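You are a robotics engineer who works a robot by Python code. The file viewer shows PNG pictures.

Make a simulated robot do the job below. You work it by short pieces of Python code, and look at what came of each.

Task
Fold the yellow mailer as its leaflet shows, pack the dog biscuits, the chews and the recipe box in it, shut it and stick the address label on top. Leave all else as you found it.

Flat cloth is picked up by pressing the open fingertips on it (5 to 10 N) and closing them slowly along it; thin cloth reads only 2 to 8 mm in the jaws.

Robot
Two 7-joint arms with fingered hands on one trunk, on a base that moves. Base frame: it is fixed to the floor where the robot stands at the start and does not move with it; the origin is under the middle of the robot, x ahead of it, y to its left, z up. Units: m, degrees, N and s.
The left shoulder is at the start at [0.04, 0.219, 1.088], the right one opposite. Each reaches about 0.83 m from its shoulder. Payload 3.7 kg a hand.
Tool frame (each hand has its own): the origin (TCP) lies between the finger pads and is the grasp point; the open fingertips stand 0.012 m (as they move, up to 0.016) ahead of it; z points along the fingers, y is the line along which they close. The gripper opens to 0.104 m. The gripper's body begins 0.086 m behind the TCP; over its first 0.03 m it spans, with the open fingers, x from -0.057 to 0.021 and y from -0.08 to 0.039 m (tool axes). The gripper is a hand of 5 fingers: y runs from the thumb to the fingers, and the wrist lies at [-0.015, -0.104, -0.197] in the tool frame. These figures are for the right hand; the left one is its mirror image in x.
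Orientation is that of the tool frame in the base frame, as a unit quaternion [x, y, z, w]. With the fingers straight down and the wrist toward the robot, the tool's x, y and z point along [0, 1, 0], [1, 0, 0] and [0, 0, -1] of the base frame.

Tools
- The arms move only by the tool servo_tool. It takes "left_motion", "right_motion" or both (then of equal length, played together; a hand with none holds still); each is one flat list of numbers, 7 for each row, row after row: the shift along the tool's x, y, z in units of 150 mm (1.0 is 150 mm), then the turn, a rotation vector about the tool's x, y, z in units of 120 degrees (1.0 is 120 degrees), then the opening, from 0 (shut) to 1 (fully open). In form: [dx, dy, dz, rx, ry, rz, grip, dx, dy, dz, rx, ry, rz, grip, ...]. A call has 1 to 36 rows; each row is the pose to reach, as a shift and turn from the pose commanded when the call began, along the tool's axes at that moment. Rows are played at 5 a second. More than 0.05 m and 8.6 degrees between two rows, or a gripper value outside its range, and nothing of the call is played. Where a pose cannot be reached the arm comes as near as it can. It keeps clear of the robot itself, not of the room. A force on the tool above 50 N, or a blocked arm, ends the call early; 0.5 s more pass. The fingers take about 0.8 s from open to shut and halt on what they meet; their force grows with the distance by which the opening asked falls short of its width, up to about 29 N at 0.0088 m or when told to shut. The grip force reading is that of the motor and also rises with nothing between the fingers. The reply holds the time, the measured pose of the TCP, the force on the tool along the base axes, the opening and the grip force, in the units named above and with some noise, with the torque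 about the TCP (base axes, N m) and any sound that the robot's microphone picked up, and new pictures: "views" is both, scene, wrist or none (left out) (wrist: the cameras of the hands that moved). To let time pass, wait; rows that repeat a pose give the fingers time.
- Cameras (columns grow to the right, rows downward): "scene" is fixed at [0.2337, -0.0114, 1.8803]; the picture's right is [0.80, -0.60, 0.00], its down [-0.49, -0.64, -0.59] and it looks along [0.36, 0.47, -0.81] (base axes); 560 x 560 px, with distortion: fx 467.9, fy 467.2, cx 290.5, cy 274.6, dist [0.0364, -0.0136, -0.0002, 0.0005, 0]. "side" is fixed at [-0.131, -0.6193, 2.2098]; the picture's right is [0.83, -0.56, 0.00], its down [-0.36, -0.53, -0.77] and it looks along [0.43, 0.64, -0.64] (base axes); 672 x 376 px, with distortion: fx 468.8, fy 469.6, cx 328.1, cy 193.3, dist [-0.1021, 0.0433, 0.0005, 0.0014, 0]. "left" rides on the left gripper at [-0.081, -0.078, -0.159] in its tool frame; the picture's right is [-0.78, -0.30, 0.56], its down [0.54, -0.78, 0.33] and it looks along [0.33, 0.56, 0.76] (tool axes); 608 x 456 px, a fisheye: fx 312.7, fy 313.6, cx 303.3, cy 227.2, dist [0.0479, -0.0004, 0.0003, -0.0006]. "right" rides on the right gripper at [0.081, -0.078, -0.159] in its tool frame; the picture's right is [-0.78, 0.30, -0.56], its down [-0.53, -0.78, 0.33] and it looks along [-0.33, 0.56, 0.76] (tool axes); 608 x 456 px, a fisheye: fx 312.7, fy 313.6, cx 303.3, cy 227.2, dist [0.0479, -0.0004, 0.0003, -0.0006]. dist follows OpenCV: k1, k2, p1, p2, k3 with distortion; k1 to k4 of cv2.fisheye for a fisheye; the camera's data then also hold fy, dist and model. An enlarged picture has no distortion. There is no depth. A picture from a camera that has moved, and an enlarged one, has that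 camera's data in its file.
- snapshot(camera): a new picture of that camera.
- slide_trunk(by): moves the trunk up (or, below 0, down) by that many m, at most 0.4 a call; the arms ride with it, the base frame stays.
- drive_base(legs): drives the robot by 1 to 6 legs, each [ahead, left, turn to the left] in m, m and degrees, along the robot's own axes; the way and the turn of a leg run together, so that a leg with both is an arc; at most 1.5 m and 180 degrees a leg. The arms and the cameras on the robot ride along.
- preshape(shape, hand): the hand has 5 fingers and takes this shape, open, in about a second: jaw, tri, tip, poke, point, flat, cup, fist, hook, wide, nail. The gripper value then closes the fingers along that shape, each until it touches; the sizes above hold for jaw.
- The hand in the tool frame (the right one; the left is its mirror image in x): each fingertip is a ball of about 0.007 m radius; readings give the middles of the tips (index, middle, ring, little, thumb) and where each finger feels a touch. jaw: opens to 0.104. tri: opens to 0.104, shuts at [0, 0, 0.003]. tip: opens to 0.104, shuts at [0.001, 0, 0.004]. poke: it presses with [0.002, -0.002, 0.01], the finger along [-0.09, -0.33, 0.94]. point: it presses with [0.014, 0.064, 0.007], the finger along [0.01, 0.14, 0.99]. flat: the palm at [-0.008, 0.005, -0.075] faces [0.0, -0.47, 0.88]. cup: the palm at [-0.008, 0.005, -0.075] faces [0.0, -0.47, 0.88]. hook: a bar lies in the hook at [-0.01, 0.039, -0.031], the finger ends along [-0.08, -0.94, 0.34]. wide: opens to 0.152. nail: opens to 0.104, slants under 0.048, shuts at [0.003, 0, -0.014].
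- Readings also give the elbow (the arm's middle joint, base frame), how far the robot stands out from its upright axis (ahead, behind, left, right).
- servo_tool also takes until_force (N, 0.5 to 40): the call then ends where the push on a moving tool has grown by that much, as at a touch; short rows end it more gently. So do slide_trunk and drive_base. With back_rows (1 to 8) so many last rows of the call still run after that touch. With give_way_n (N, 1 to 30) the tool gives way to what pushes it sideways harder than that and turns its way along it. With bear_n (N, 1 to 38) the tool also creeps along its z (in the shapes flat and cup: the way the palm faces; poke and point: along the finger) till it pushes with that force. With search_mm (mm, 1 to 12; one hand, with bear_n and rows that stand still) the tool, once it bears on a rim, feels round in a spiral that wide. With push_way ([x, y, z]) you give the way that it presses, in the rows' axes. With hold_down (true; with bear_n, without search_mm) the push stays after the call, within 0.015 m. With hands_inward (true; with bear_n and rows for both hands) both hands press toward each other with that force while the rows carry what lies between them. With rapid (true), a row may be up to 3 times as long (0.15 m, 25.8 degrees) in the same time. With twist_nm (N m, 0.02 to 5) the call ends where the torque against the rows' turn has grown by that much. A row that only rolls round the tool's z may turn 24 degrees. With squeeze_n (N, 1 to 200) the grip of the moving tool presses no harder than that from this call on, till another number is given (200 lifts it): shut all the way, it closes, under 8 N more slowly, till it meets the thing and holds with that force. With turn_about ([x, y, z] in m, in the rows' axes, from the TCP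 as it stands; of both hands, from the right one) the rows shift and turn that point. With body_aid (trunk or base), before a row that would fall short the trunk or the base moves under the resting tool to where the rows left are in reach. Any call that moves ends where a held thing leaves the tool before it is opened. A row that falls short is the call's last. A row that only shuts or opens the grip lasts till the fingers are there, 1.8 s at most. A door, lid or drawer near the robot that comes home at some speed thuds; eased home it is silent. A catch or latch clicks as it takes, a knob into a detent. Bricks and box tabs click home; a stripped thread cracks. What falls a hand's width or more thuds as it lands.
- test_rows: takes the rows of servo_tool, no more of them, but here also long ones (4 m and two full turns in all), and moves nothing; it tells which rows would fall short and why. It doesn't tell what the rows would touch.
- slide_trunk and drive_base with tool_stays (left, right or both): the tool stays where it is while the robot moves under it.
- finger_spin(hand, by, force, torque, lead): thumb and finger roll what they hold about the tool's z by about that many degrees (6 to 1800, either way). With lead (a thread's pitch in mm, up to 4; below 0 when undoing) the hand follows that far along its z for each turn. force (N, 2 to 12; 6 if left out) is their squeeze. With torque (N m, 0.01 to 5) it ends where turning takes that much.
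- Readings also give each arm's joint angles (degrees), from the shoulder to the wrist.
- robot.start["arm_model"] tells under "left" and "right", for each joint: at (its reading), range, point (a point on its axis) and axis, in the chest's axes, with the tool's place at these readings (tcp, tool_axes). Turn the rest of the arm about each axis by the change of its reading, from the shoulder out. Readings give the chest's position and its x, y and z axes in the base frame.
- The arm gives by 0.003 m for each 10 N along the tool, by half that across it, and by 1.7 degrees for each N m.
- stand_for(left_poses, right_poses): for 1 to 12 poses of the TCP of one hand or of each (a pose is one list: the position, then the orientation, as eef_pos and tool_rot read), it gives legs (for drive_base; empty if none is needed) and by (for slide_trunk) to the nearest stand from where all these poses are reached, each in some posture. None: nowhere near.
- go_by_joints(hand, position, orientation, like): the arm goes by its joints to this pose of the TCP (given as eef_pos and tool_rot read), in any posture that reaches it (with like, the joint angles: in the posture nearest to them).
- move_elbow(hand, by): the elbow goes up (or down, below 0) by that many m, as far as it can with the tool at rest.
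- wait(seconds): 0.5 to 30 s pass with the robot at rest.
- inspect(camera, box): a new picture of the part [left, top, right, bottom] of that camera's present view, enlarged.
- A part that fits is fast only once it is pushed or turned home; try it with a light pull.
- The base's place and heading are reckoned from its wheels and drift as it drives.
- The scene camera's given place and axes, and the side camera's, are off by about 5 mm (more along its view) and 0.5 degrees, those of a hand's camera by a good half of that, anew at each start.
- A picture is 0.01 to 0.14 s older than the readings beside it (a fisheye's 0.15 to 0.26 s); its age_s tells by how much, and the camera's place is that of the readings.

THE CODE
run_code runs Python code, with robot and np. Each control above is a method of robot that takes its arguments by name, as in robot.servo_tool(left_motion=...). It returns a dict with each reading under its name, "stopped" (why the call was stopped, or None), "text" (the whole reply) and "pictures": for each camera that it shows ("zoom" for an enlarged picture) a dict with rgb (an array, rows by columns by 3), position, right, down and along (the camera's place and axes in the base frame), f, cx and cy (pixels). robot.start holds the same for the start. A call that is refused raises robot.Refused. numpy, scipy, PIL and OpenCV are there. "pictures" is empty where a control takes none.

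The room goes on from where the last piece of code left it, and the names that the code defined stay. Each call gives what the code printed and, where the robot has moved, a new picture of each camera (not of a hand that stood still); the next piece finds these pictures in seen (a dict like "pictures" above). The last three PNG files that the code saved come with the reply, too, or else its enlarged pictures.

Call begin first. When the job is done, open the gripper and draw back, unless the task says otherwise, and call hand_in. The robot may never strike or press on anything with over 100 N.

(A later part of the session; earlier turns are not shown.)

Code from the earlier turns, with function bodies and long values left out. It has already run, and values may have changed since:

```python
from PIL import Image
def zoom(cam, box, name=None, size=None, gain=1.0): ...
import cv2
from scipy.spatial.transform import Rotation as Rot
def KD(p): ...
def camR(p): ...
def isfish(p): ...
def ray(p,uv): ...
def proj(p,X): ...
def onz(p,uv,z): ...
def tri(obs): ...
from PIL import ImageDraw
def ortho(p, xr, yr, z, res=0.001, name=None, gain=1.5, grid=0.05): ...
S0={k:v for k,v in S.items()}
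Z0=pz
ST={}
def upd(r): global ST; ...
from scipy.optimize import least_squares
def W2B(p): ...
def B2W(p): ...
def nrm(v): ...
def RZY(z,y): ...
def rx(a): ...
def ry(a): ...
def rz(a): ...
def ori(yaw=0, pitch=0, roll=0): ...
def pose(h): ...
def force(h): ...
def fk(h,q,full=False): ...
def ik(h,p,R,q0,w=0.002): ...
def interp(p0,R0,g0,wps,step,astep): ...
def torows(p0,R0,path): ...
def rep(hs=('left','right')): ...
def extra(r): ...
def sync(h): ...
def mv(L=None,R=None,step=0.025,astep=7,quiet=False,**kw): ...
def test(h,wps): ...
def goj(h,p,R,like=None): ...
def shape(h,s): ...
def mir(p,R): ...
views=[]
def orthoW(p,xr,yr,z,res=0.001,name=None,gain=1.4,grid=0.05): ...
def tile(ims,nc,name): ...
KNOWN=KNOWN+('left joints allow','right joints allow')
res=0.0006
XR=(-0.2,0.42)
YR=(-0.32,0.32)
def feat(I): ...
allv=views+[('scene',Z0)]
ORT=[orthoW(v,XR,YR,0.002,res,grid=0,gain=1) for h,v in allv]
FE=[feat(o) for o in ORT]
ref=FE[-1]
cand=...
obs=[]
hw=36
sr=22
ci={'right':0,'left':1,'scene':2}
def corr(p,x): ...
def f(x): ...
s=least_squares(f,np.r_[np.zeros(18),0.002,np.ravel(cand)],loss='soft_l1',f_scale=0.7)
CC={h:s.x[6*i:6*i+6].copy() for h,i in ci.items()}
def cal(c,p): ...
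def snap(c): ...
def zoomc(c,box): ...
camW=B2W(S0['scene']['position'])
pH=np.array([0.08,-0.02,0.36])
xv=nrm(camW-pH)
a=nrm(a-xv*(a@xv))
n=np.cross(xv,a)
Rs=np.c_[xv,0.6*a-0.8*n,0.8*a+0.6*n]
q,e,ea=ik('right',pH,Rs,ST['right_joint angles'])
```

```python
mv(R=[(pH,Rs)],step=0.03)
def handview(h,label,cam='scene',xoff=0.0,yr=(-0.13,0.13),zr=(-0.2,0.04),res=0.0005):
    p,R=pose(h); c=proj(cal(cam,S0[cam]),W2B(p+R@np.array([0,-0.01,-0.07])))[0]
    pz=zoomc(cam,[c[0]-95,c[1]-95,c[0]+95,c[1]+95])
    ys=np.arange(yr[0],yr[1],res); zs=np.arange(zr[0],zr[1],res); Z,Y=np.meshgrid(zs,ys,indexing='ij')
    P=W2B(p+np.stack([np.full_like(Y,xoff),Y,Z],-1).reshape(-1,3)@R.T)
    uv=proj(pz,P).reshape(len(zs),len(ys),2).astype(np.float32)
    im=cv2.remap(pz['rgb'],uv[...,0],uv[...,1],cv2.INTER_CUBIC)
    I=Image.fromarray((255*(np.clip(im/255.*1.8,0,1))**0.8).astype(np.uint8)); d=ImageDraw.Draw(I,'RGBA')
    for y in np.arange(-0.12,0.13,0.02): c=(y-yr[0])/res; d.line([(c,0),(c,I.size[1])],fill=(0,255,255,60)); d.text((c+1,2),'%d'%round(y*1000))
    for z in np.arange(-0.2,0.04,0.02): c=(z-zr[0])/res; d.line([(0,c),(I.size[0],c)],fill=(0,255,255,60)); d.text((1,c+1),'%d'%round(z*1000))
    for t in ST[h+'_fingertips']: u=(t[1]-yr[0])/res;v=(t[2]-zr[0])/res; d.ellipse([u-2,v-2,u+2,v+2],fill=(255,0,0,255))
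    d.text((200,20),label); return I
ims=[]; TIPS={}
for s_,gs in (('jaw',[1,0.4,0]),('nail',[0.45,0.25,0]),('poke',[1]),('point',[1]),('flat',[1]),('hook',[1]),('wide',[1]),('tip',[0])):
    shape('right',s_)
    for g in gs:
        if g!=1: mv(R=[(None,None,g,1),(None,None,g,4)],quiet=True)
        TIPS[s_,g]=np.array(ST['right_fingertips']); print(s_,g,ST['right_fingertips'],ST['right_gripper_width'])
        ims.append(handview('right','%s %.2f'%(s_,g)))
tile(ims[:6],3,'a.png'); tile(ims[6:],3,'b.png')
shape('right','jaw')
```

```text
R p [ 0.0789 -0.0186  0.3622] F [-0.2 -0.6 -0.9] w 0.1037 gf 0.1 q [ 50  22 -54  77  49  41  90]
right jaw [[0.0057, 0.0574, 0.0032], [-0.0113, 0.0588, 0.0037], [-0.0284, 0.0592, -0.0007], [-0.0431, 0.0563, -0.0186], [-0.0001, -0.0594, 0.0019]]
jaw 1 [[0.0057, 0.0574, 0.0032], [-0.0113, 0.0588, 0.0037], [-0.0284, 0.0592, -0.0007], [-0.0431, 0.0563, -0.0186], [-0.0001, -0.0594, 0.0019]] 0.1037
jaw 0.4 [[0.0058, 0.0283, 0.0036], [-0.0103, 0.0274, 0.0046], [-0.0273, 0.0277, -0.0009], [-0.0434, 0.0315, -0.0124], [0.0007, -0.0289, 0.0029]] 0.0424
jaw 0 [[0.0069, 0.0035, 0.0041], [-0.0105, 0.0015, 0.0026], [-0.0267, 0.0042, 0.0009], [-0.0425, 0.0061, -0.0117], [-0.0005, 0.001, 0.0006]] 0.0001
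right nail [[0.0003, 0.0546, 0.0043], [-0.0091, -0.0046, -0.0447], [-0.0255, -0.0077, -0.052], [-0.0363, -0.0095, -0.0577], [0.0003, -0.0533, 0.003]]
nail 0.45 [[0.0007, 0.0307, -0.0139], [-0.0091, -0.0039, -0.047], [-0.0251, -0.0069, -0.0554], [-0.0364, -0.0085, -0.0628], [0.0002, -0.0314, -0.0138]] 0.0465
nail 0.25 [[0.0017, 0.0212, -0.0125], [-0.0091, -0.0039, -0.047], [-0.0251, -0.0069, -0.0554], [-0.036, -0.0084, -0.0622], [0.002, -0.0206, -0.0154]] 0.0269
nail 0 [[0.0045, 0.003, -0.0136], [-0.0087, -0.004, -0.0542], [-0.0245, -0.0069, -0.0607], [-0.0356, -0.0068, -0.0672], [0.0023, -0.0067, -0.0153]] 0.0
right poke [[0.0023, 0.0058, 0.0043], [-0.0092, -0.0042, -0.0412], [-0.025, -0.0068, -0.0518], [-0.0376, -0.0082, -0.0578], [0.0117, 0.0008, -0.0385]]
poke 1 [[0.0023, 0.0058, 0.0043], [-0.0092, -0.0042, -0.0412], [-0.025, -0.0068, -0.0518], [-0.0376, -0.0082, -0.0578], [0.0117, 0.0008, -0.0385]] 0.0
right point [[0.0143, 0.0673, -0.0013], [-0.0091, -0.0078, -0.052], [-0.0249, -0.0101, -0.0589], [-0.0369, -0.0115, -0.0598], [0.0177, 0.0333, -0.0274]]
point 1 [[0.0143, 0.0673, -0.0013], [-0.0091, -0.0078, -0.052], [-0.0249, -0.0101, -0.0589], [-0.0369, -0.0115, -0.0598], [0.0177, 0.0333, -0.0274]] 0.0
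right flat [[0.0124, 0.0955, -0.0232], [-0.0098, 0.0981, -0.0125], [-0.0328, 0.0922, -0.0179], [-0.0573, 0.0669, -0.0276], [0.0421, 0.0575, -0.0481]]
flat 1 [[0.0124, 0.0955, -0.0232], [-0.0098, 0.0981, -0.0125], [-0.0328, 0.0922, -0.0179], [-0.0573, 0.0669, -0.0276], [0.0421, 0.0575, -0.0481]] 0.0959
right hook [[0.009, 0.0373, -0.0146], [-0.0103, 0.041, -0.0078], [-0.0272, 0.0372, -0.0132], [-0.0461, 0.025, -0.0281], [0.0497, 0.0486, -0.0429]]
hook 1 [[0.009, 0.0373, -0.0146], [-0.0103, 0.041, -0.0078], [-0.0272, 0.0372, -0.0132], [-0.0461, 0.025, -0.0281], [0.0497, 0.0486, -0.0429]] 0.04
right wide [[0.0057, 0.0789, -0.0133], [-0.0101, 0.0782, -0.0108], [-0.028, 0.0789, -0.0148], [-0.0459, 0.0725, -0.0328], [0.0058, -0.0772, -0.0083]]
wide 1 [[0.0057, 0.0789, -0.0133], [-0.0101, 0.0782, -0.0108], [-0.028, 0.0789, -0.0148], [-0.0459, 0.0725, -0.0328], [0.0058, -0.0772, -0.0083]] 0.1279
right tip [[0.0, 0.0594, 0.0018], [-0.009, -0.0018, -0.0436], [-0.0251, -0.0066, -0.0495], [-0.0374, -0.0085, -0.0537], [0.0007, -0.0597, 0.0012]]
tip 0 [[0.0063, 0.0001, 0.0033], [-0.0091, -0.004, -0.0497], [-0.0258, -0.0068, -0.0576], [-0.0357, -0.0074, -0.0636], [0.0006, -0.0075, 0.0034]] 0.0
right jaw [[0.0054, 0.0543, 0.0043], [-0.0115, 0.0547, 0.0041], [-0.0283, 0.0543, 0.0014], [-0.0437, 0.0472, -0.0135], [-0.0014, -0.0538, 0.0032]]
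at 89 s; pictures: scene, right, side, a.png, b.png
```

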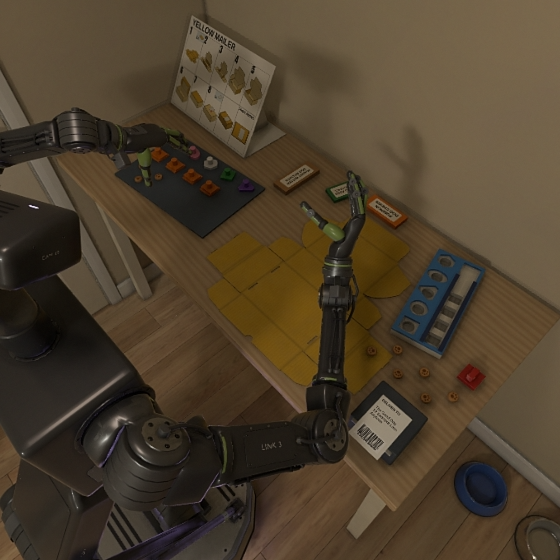

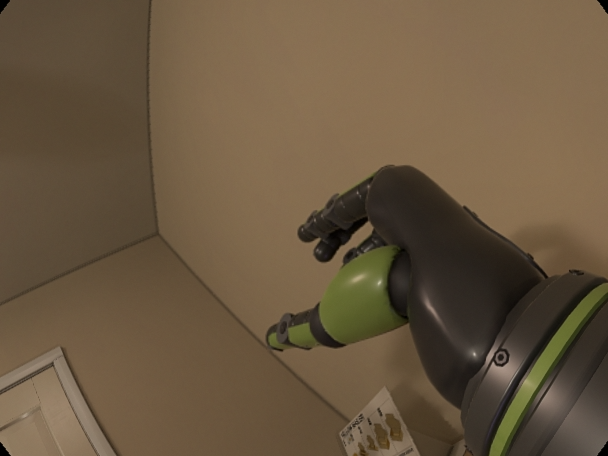

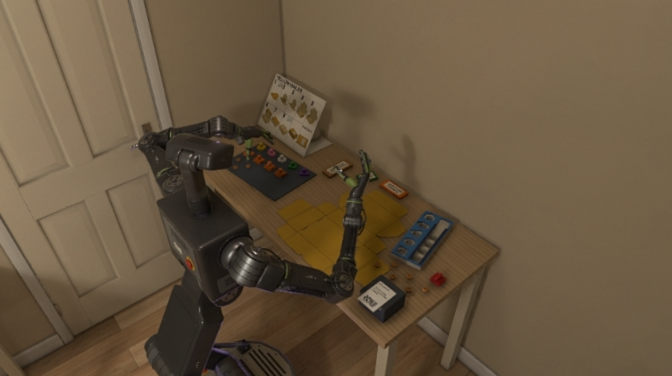

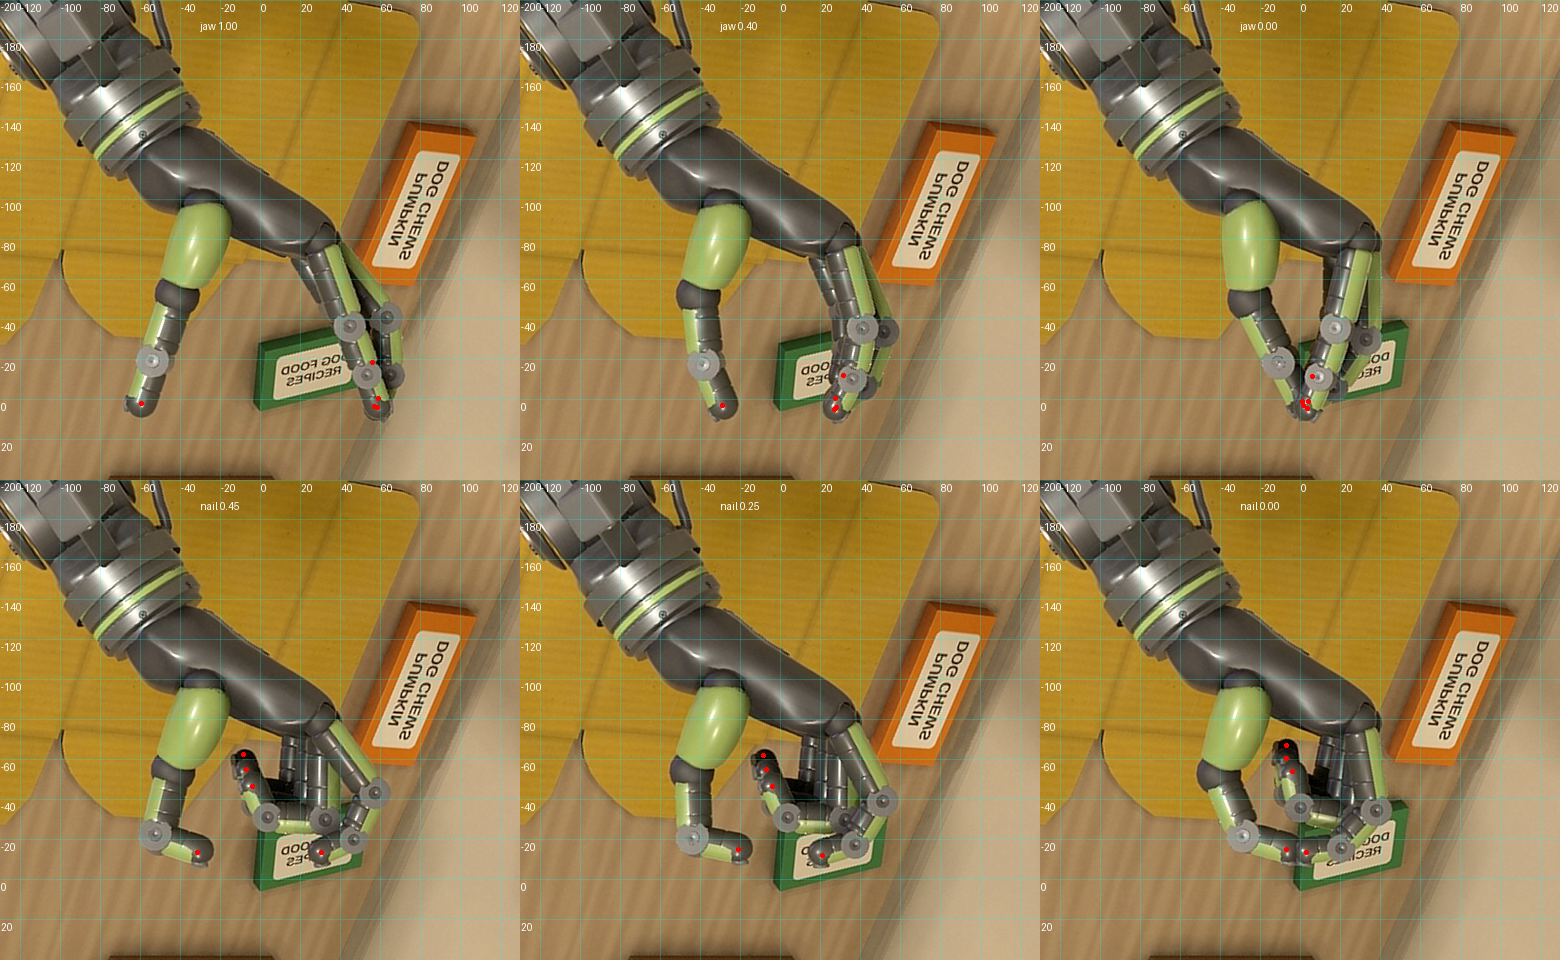

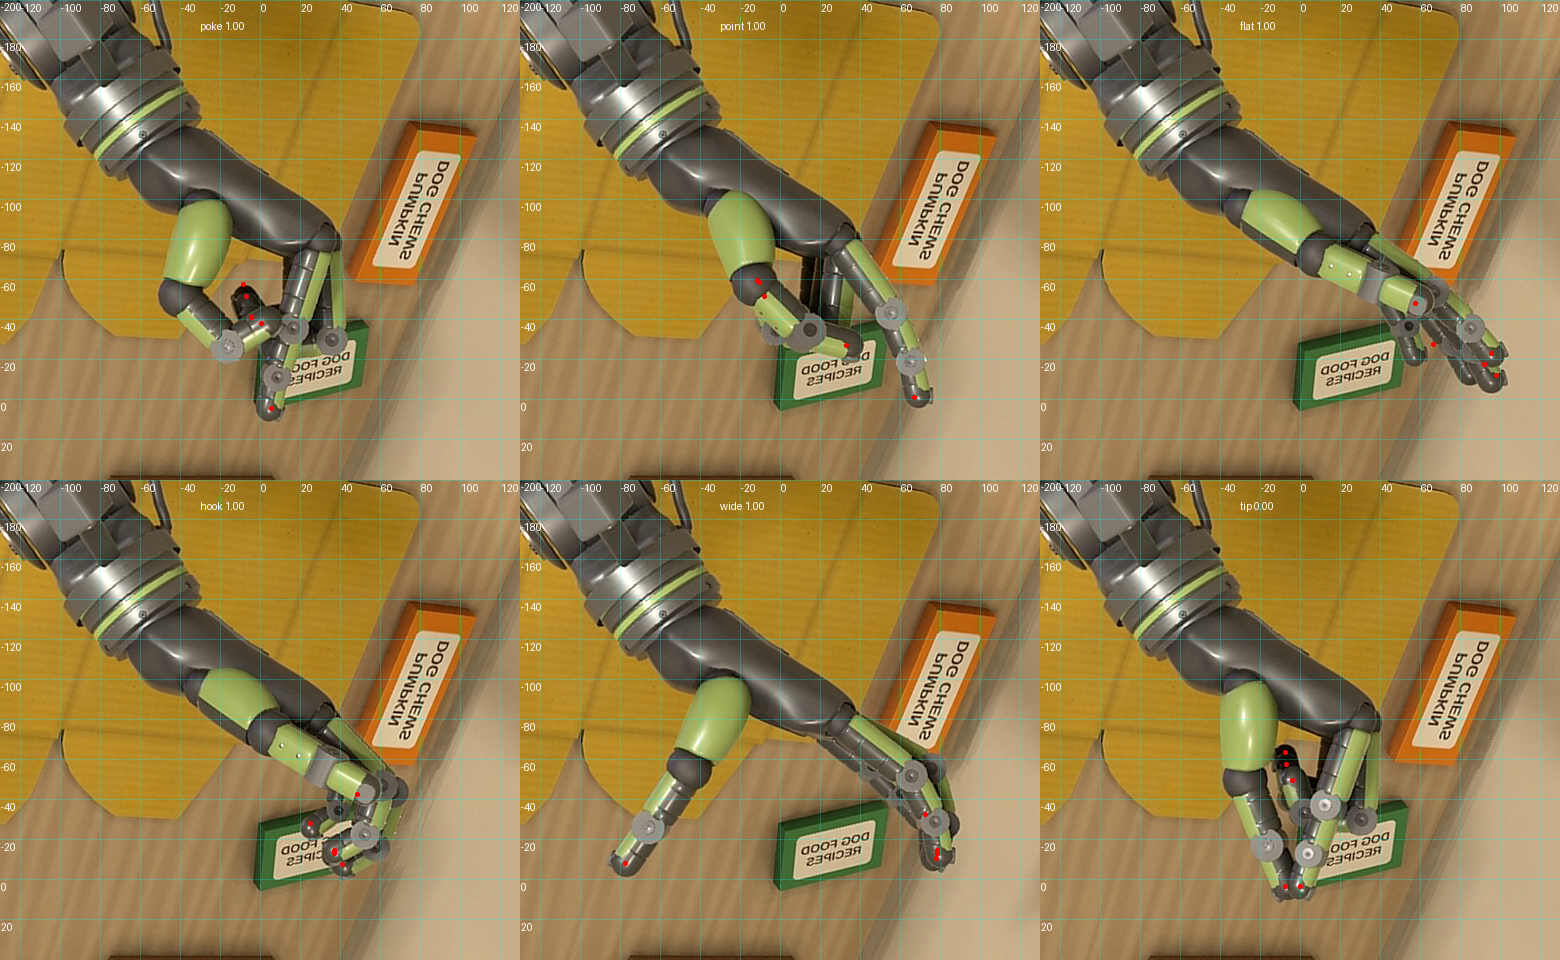

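```python
mv(R=[([0.0,-0.1,0.3],ori(0,10))],step=0.03)
shape('right','poke')
mv(R=[([0.0,0.0,0.035],ori(0,0),1)],step=0.03)
print(ST['right_fingertips'])
r=mv(R=[([0.0,0.0,-0.01],ori(0,0),1)],step=0.002,until_force=2.5)
r=upd(robot.wait(seconds=0.6)); rep(['right']); extra(r); print(ST['right_fingertips'])
def tipsW(h):
    p,R=pose(h); return p+np.array(ST[h+'_fingertips'])@R.T
print(tipsW('right')[0])
```

```text
R p [-0.002  -0.0996  0.2978] F [0.  0.  0.2] w 0.0976 gf 0.0 q [  87   35  -64  114   51 -100   67]
right poke [[0.0019, 0.007, 0.0052], [-0.0083, -0.0032, -0.0422], [-0.0253, -0.0072, -0.0497], [-0.0386, -0.0091, -0.057], [0.011, -0.0002, -0.0365]]
  R p [0.0022 0.0009 0.0369] F [-0.1 -0.2  0.3] w 0.0000 gf 0.1 q [ 65  19 -82  96  30 -83  77]
[[0.002, -0.0001, 0.0036], [-0.0079, -0.004, -0.0455], [-0.0256, -0.007, -0.0549], [-0.0374, -0.0093, -0.0614], [0.0058, -0.0024, -0.0411]]
  >> right_touch: [[0.0051, 0.0031, 0.01], -, -, -, -]
  >> stopped in row 18 (right hand): the force on the tool changed by as much as was asked; the commanded pose now lies on the row's line, as far along as the tool got
  STOPPED: stopped in row 18 (right hand): the force on the tool changed by as much as was asked; the commanded pose now lies on the row's line, as far along as the tool got
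  R p [ 0.0002 -0.0005  0.0054] F [ 0.3 -0.2  0.2] w 0.0000 gf 0.1 q [ 63  19 -84  93  28 -79  78]
  R p [ 0.     -0.0007  0.0059] F [-0.4  0.9  0.1] w 0.0000 gf 0.1 q [ 63  19 -84  93  28 -79  78]
  >> right_touch: [[0.0053, 0.0031, 0.0118], -, -, -, -]
[[0.0028, 0.0011, 0.0038], [-0.0079, -0.004, -0.0455], [-0.0256, -0.007, -0.0549], [-0.0374, -0.0093, -0.0614], [0.0058, -0.0024, -0.0411]]
[0.0011 0.0021 0.0021]
at 104 s; pictures: scene, right, side
```

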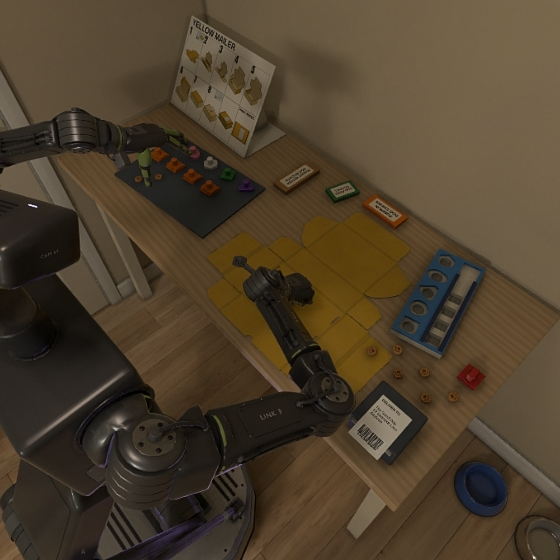

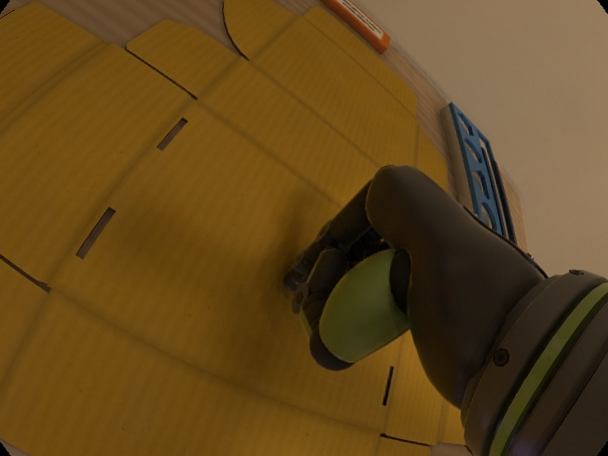

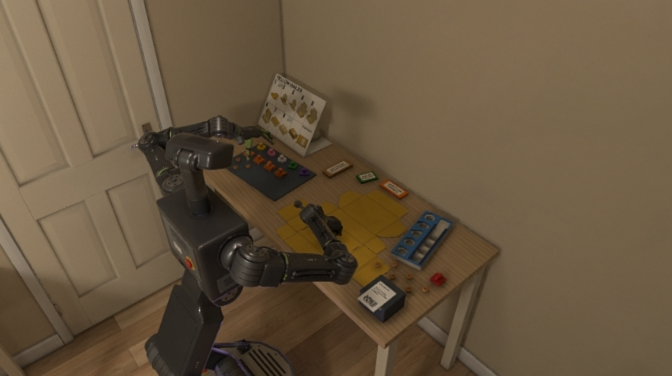

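```python
OW=np.array([0.633,0.507,0.850]); sync('left'); sync('right')
mv(R=[([0.0,0.0,0.03],None)])
def zsave(c,box,name,size=1000,gain=1.5):
    p=zoomc(c,box); im=Image.fromarray(np.clip(p['rgb'].astype(float)*gain,0,255).astype(np.uint8))
    im=im.resize((size,int(size*im.size[1]/im.size[0])),Image.LANCZOS)
    if name: im.save(name)
    q=dict(p); k=size/p['rgb'].shape[1]; q['rgb']=np.asarray(im); q['f']=p['f']*k; q['cx']=(p['cx']+0.5)*k-0.5; q['cy']=(p['cy']+0.5)*k-0.5
    if 'fy' in q: q['fy']=p['fy']*k
    return q
zsave('right',[100,0,300,150],'a.png')
zsave('right',[330,330,500,456],'b.png')
zsave('left',[420,100,608,370],'c.png',800)
```

```text
R p [ 0.0003 -0.0008  0.0291] F [ 0.1 -0.2 -0.6] w 0.0000 gf 0.1 q [ 64  19 -83  95  29 -81  78]
at 105 s; pictures: scene, right, side, a.png, b.png, c.png
```

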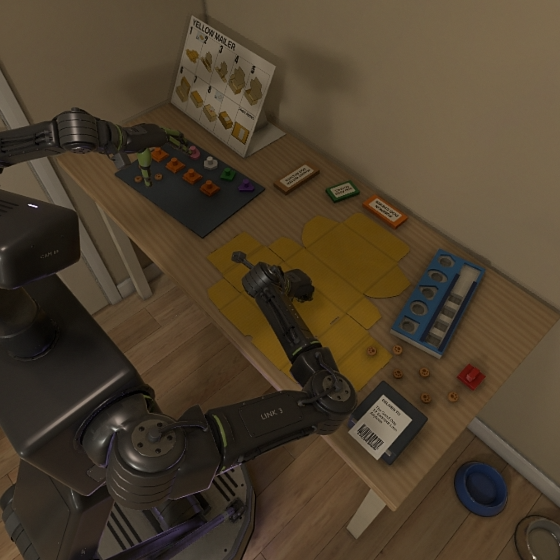

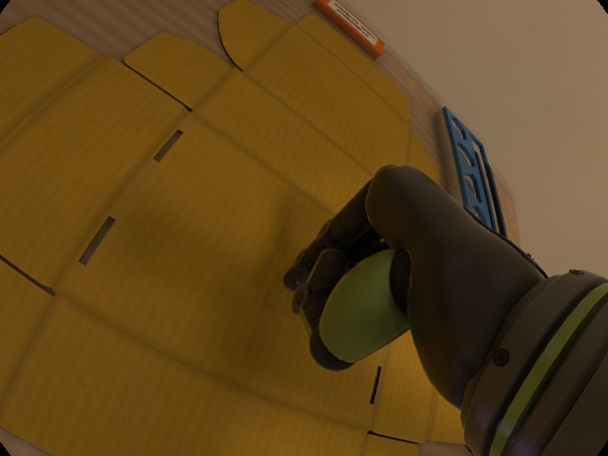

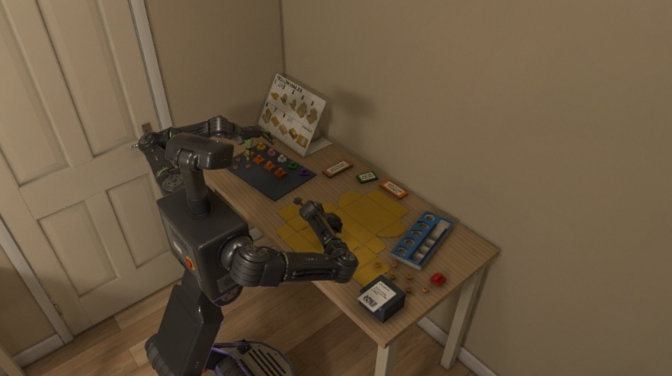

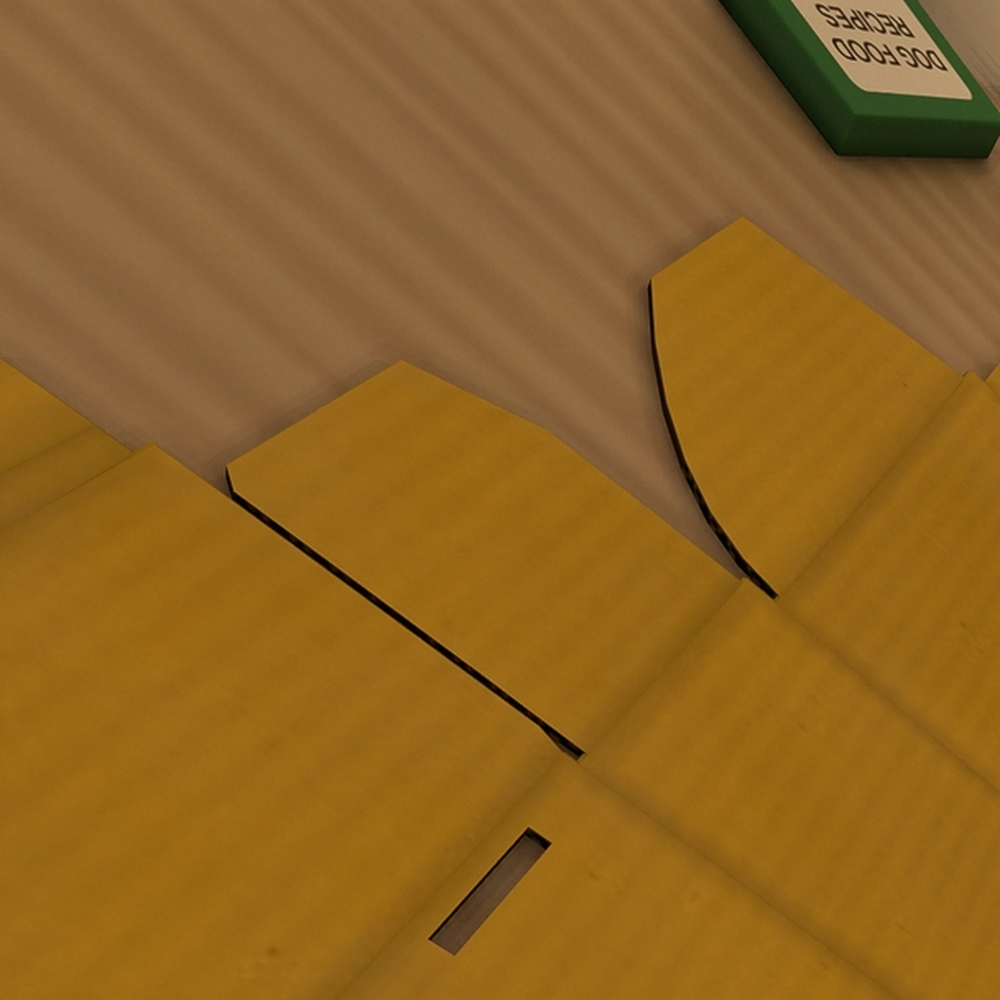

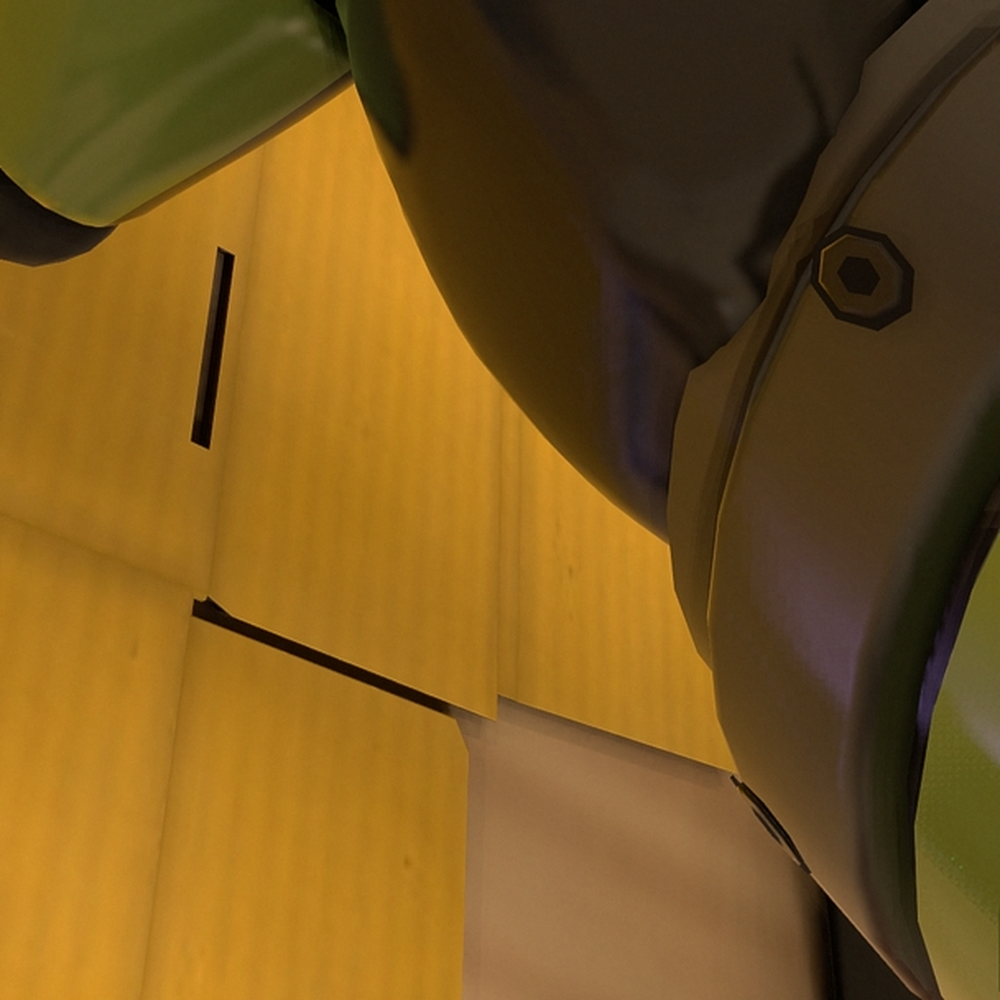

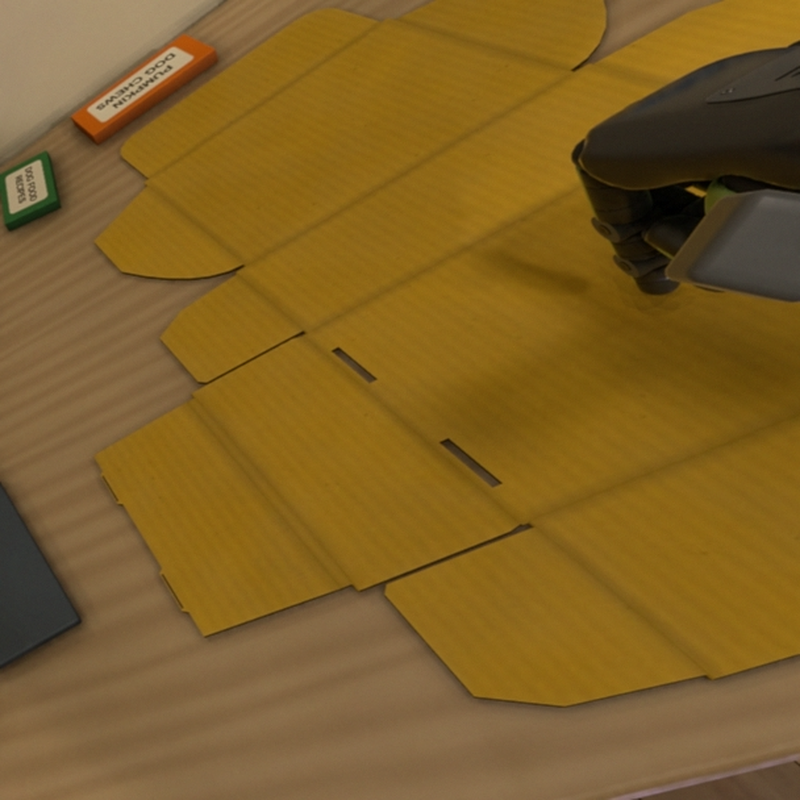

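```python
mv(R=[([0.0,-0.05,0.15],None),([-0.15,-0.45,0.3],ori(0,15))],step=0.04)
ZA=zoomc('scene',[195,195,425,425]); ZB=zoomc('scene',[335,325,495,485]); ZC=zoomc('scene',[265,140,415,240]); ZD=snap('scene')
I=orthoW(ZA,(-0.19,0.42),(-0.31,0.31),0.002,0.00045,'a.png',1.6,grid=0.02)
orthoW(ZD,(-0.22,0.52),(-0.55,0.9),0.0,0.001,'b.png',1.6)
```

```text
R p [-0.1515 -0.4488  0.2962] F [-0.1 -0.2  0.5] w 0.0000 gf 0.0 q [ 78 115 -63 125  91 -50  17]
at 109 s; pictures: scene, right, side, a.png, b.png
```

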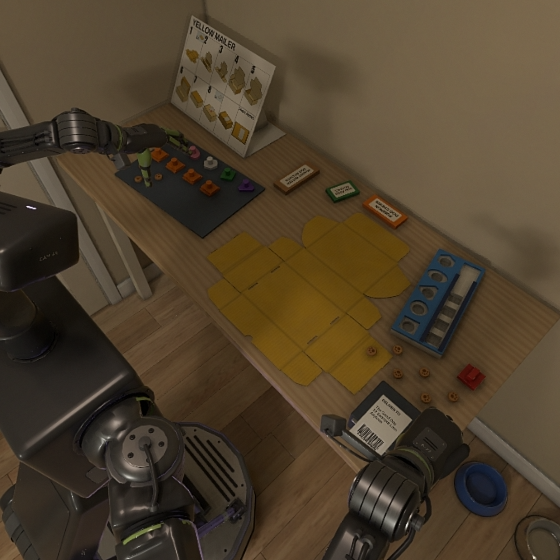

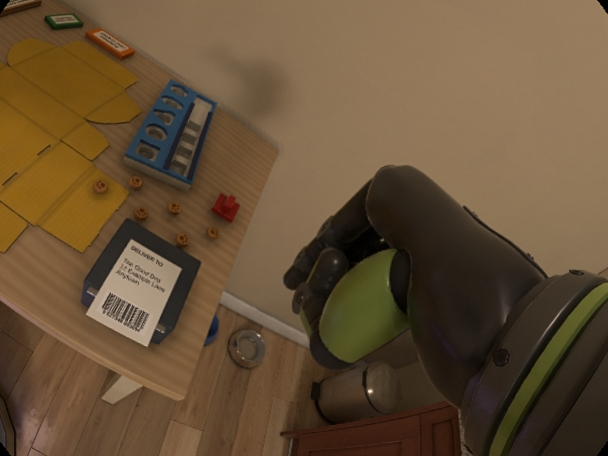

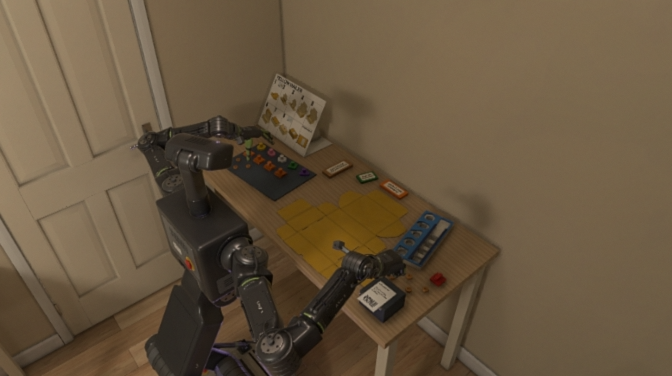

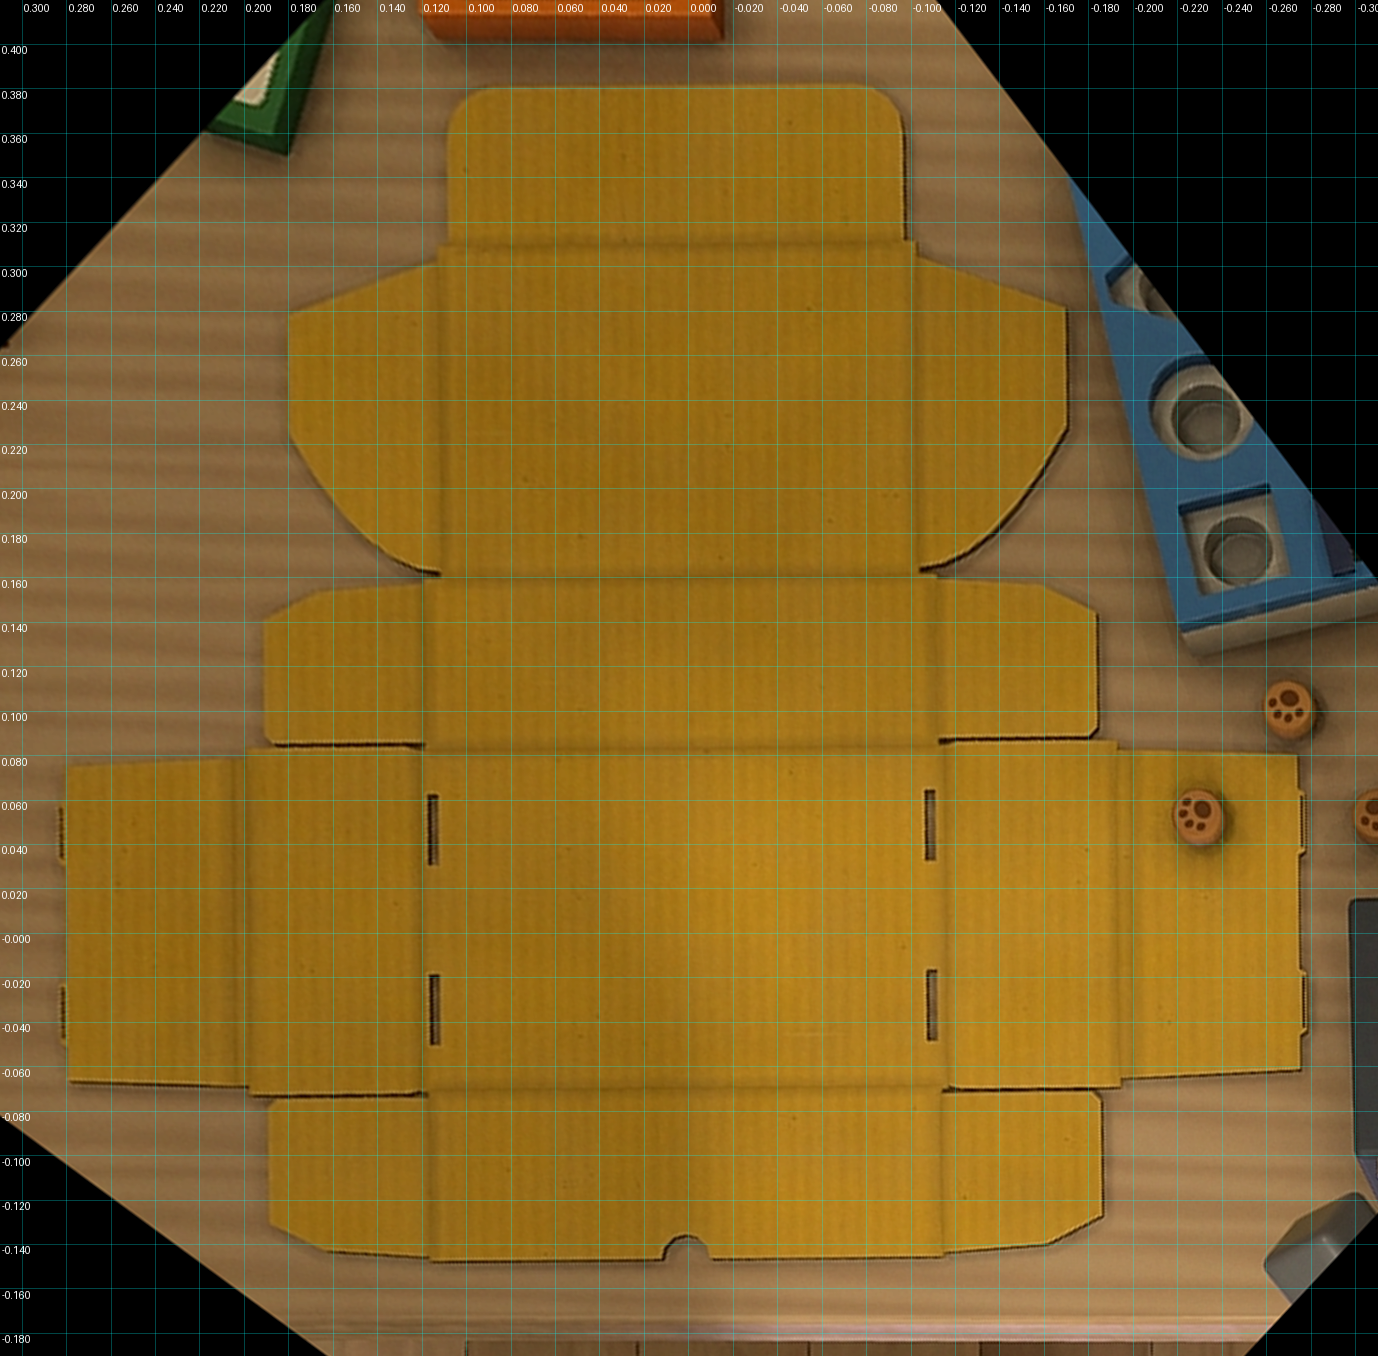

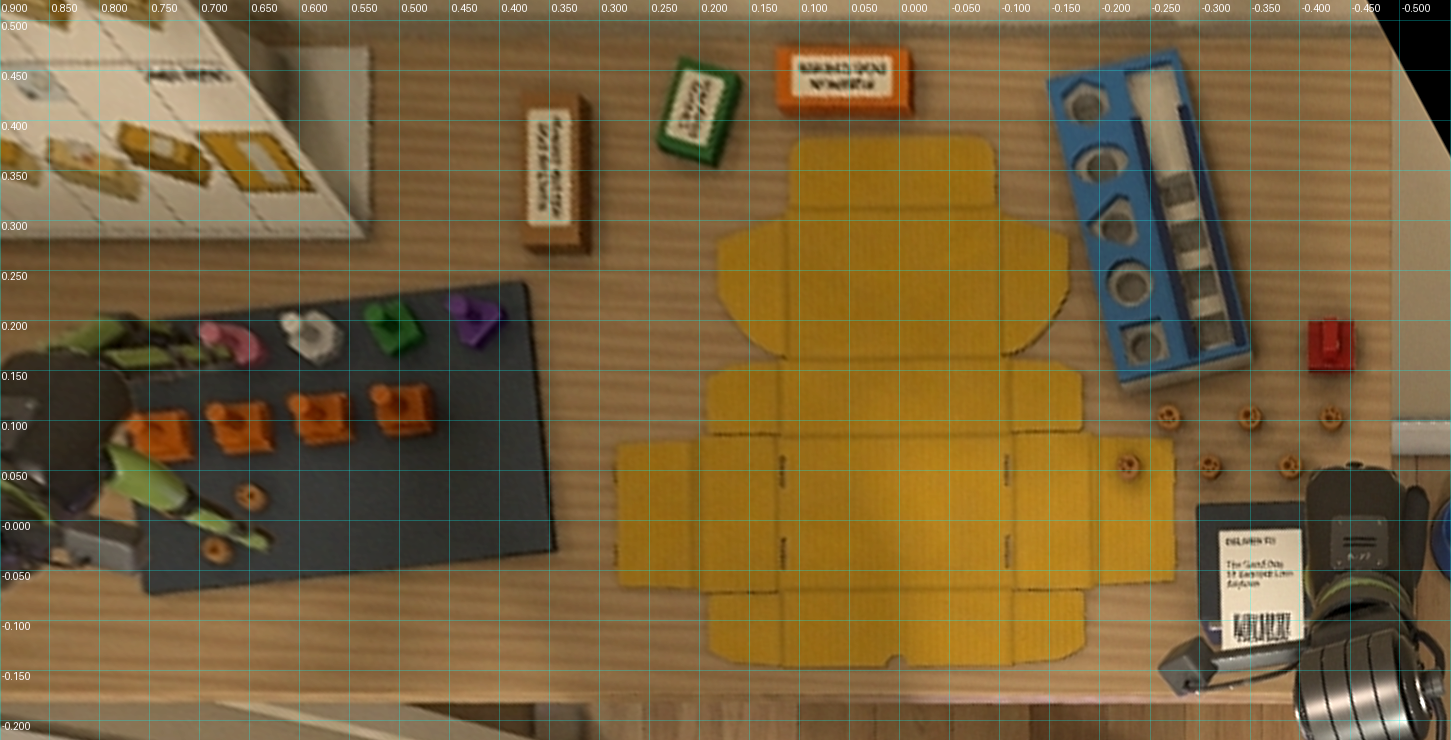

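```python
shape('right','tip')
mv(R=[([0.045,-0.235,0.2],ori(0,0),0.45),([0.045,-0.235,0.08],ori(0,0),0.45)],step=0.035)
def PW(p,X): return proj(p,W2B(X))
def zat(c,X,half,name=None,size=800,gain=1.5):
    p=snap(c); u=PW(p,X)[0]; H,W_=p['rgb'].shape[:2]
    return zsave(c,[max(0,u[0]-half),max(0,u[1]-half),min(W_,u[0]+half),min(H,u[1]+half)],name,size,gain)
def onW(p,uv,z): return B2W(onz(p,uv,z+OW[2]))
def triW(obs):
    X,e=tri(obs); return B2W(X),np.round(e,4)
pa=zat('right',[0.047,-0.232,0.008],45,'a.png')
Image.fromarray(ZB['rgb']).crop((60,30,260,230)).resize((800,800),Image.LANCZOS).save('b.png')
```

```text
right tip [[0.0002, 0.0514, 0.0048], [-0.0079, -0.004, -0.0455], [-0.0256, -0.007, -0.0549], [-0.0374, -0.0093, -0.0614], [-0.0002, -0.0569, 0.0022]]
  R p [ 0.0451 -0.2364  0.0808] F [ 0.6 -0.5  0. ] w 0.0469 gf 0.1 q [ 63  51 -70  99  45 -66  51]
at 114 s; pictures: scene, right, side, a.png, b.png
```

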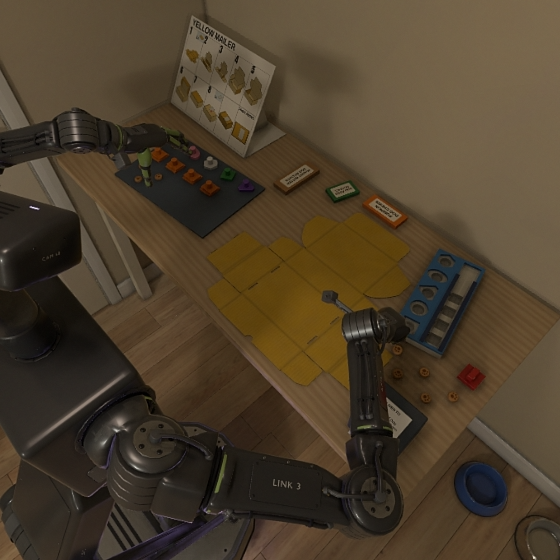

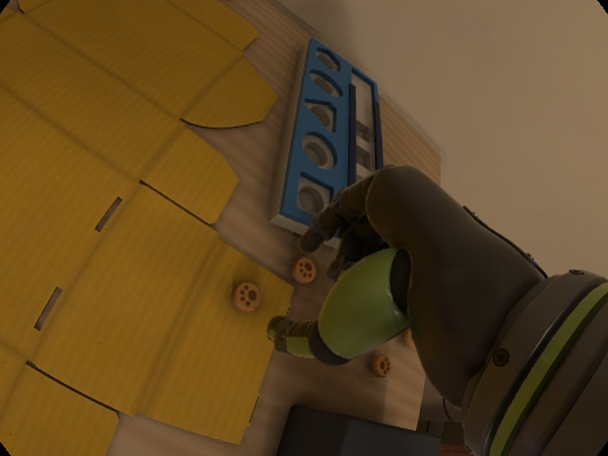

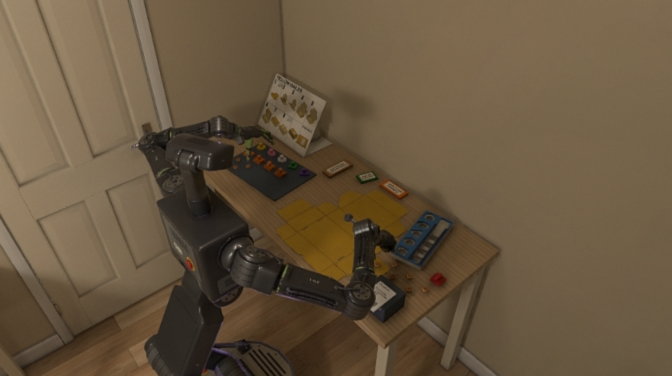

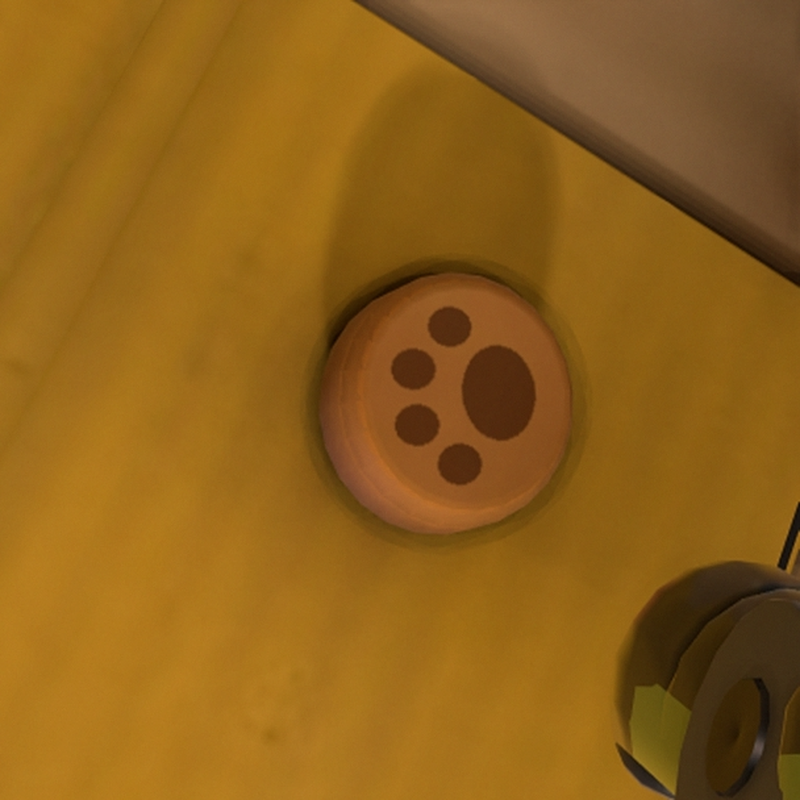

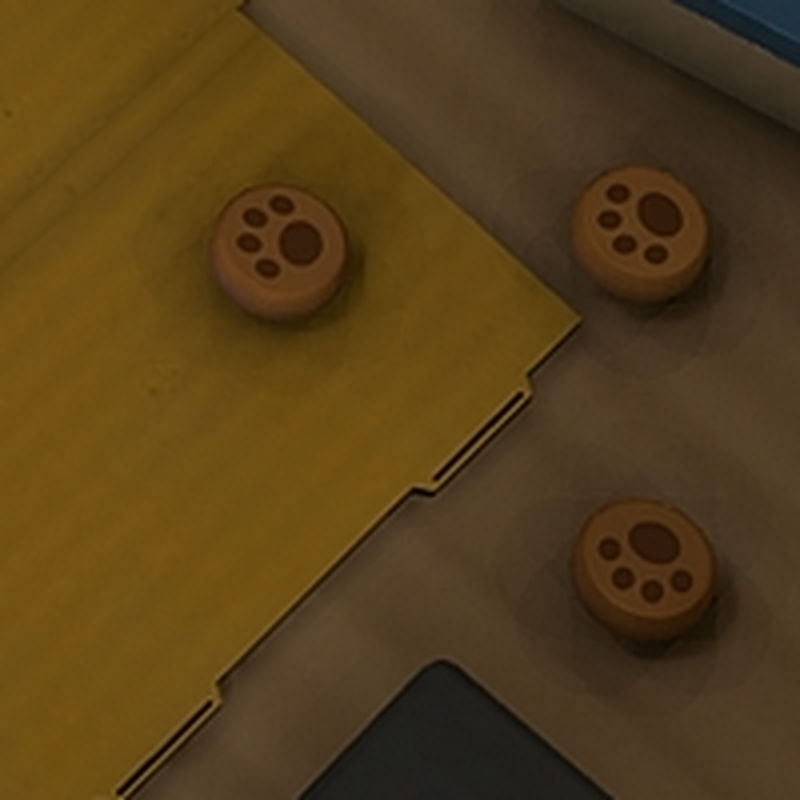

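```python
cb=lambda u,v:(60+u/4,30+v/4)
print(triW([(pa,(499,392)),(ZB,cb(301,242))]))
print(triW([(pa,(460,464)),(ZB,cb(267,268))]))
Xc,e=triW([(pa,(446,403)),(ZB,cb(280,252))]); print(Xc,e)
print(triW([(pa,(800,288)),(ZB,cb(581,321))]))
print(ST['right_fingertips'])
```

```text
(array([ 0.0461, -0.2357,  0.0206]), array([0.001, 0.001]))
(array([ 0.0383, -0.235 ,  0.0206]), array([0.0008, 0.0008]))
[ 0.0446 -0.2333  0.0153] [0.0009 0.0009]
(array([ 0.0829, -0.273 , -0.0052]), array([0.0008, 0.0008]))
[[-0.0003, 0.0301, 0.004], [-0.0091, -0.0037, -0.0473], [-0.0256, -0.007, -0.0549], [-0.0368, -0.008, -0.0608], [-0.0007, -0.0311, 0.0029]]
at 114 s; pictures: none, as the robot has not moved
```

```python
pa=zsave('right',[190,215,340,365],'a.png',1000)
pb=zsave('right',[100,330,300,456],'b.png',1000)
Image.fromarray(np.clip(ZB['rgb']*1.6,0,255).astype(np.uint8)).crop((0,0,280,280)).resize((1120,1120),Image.LANCZOS).save('c.png')
```

```text
at 114 s; pictures: a.png, b.png, c.png
```

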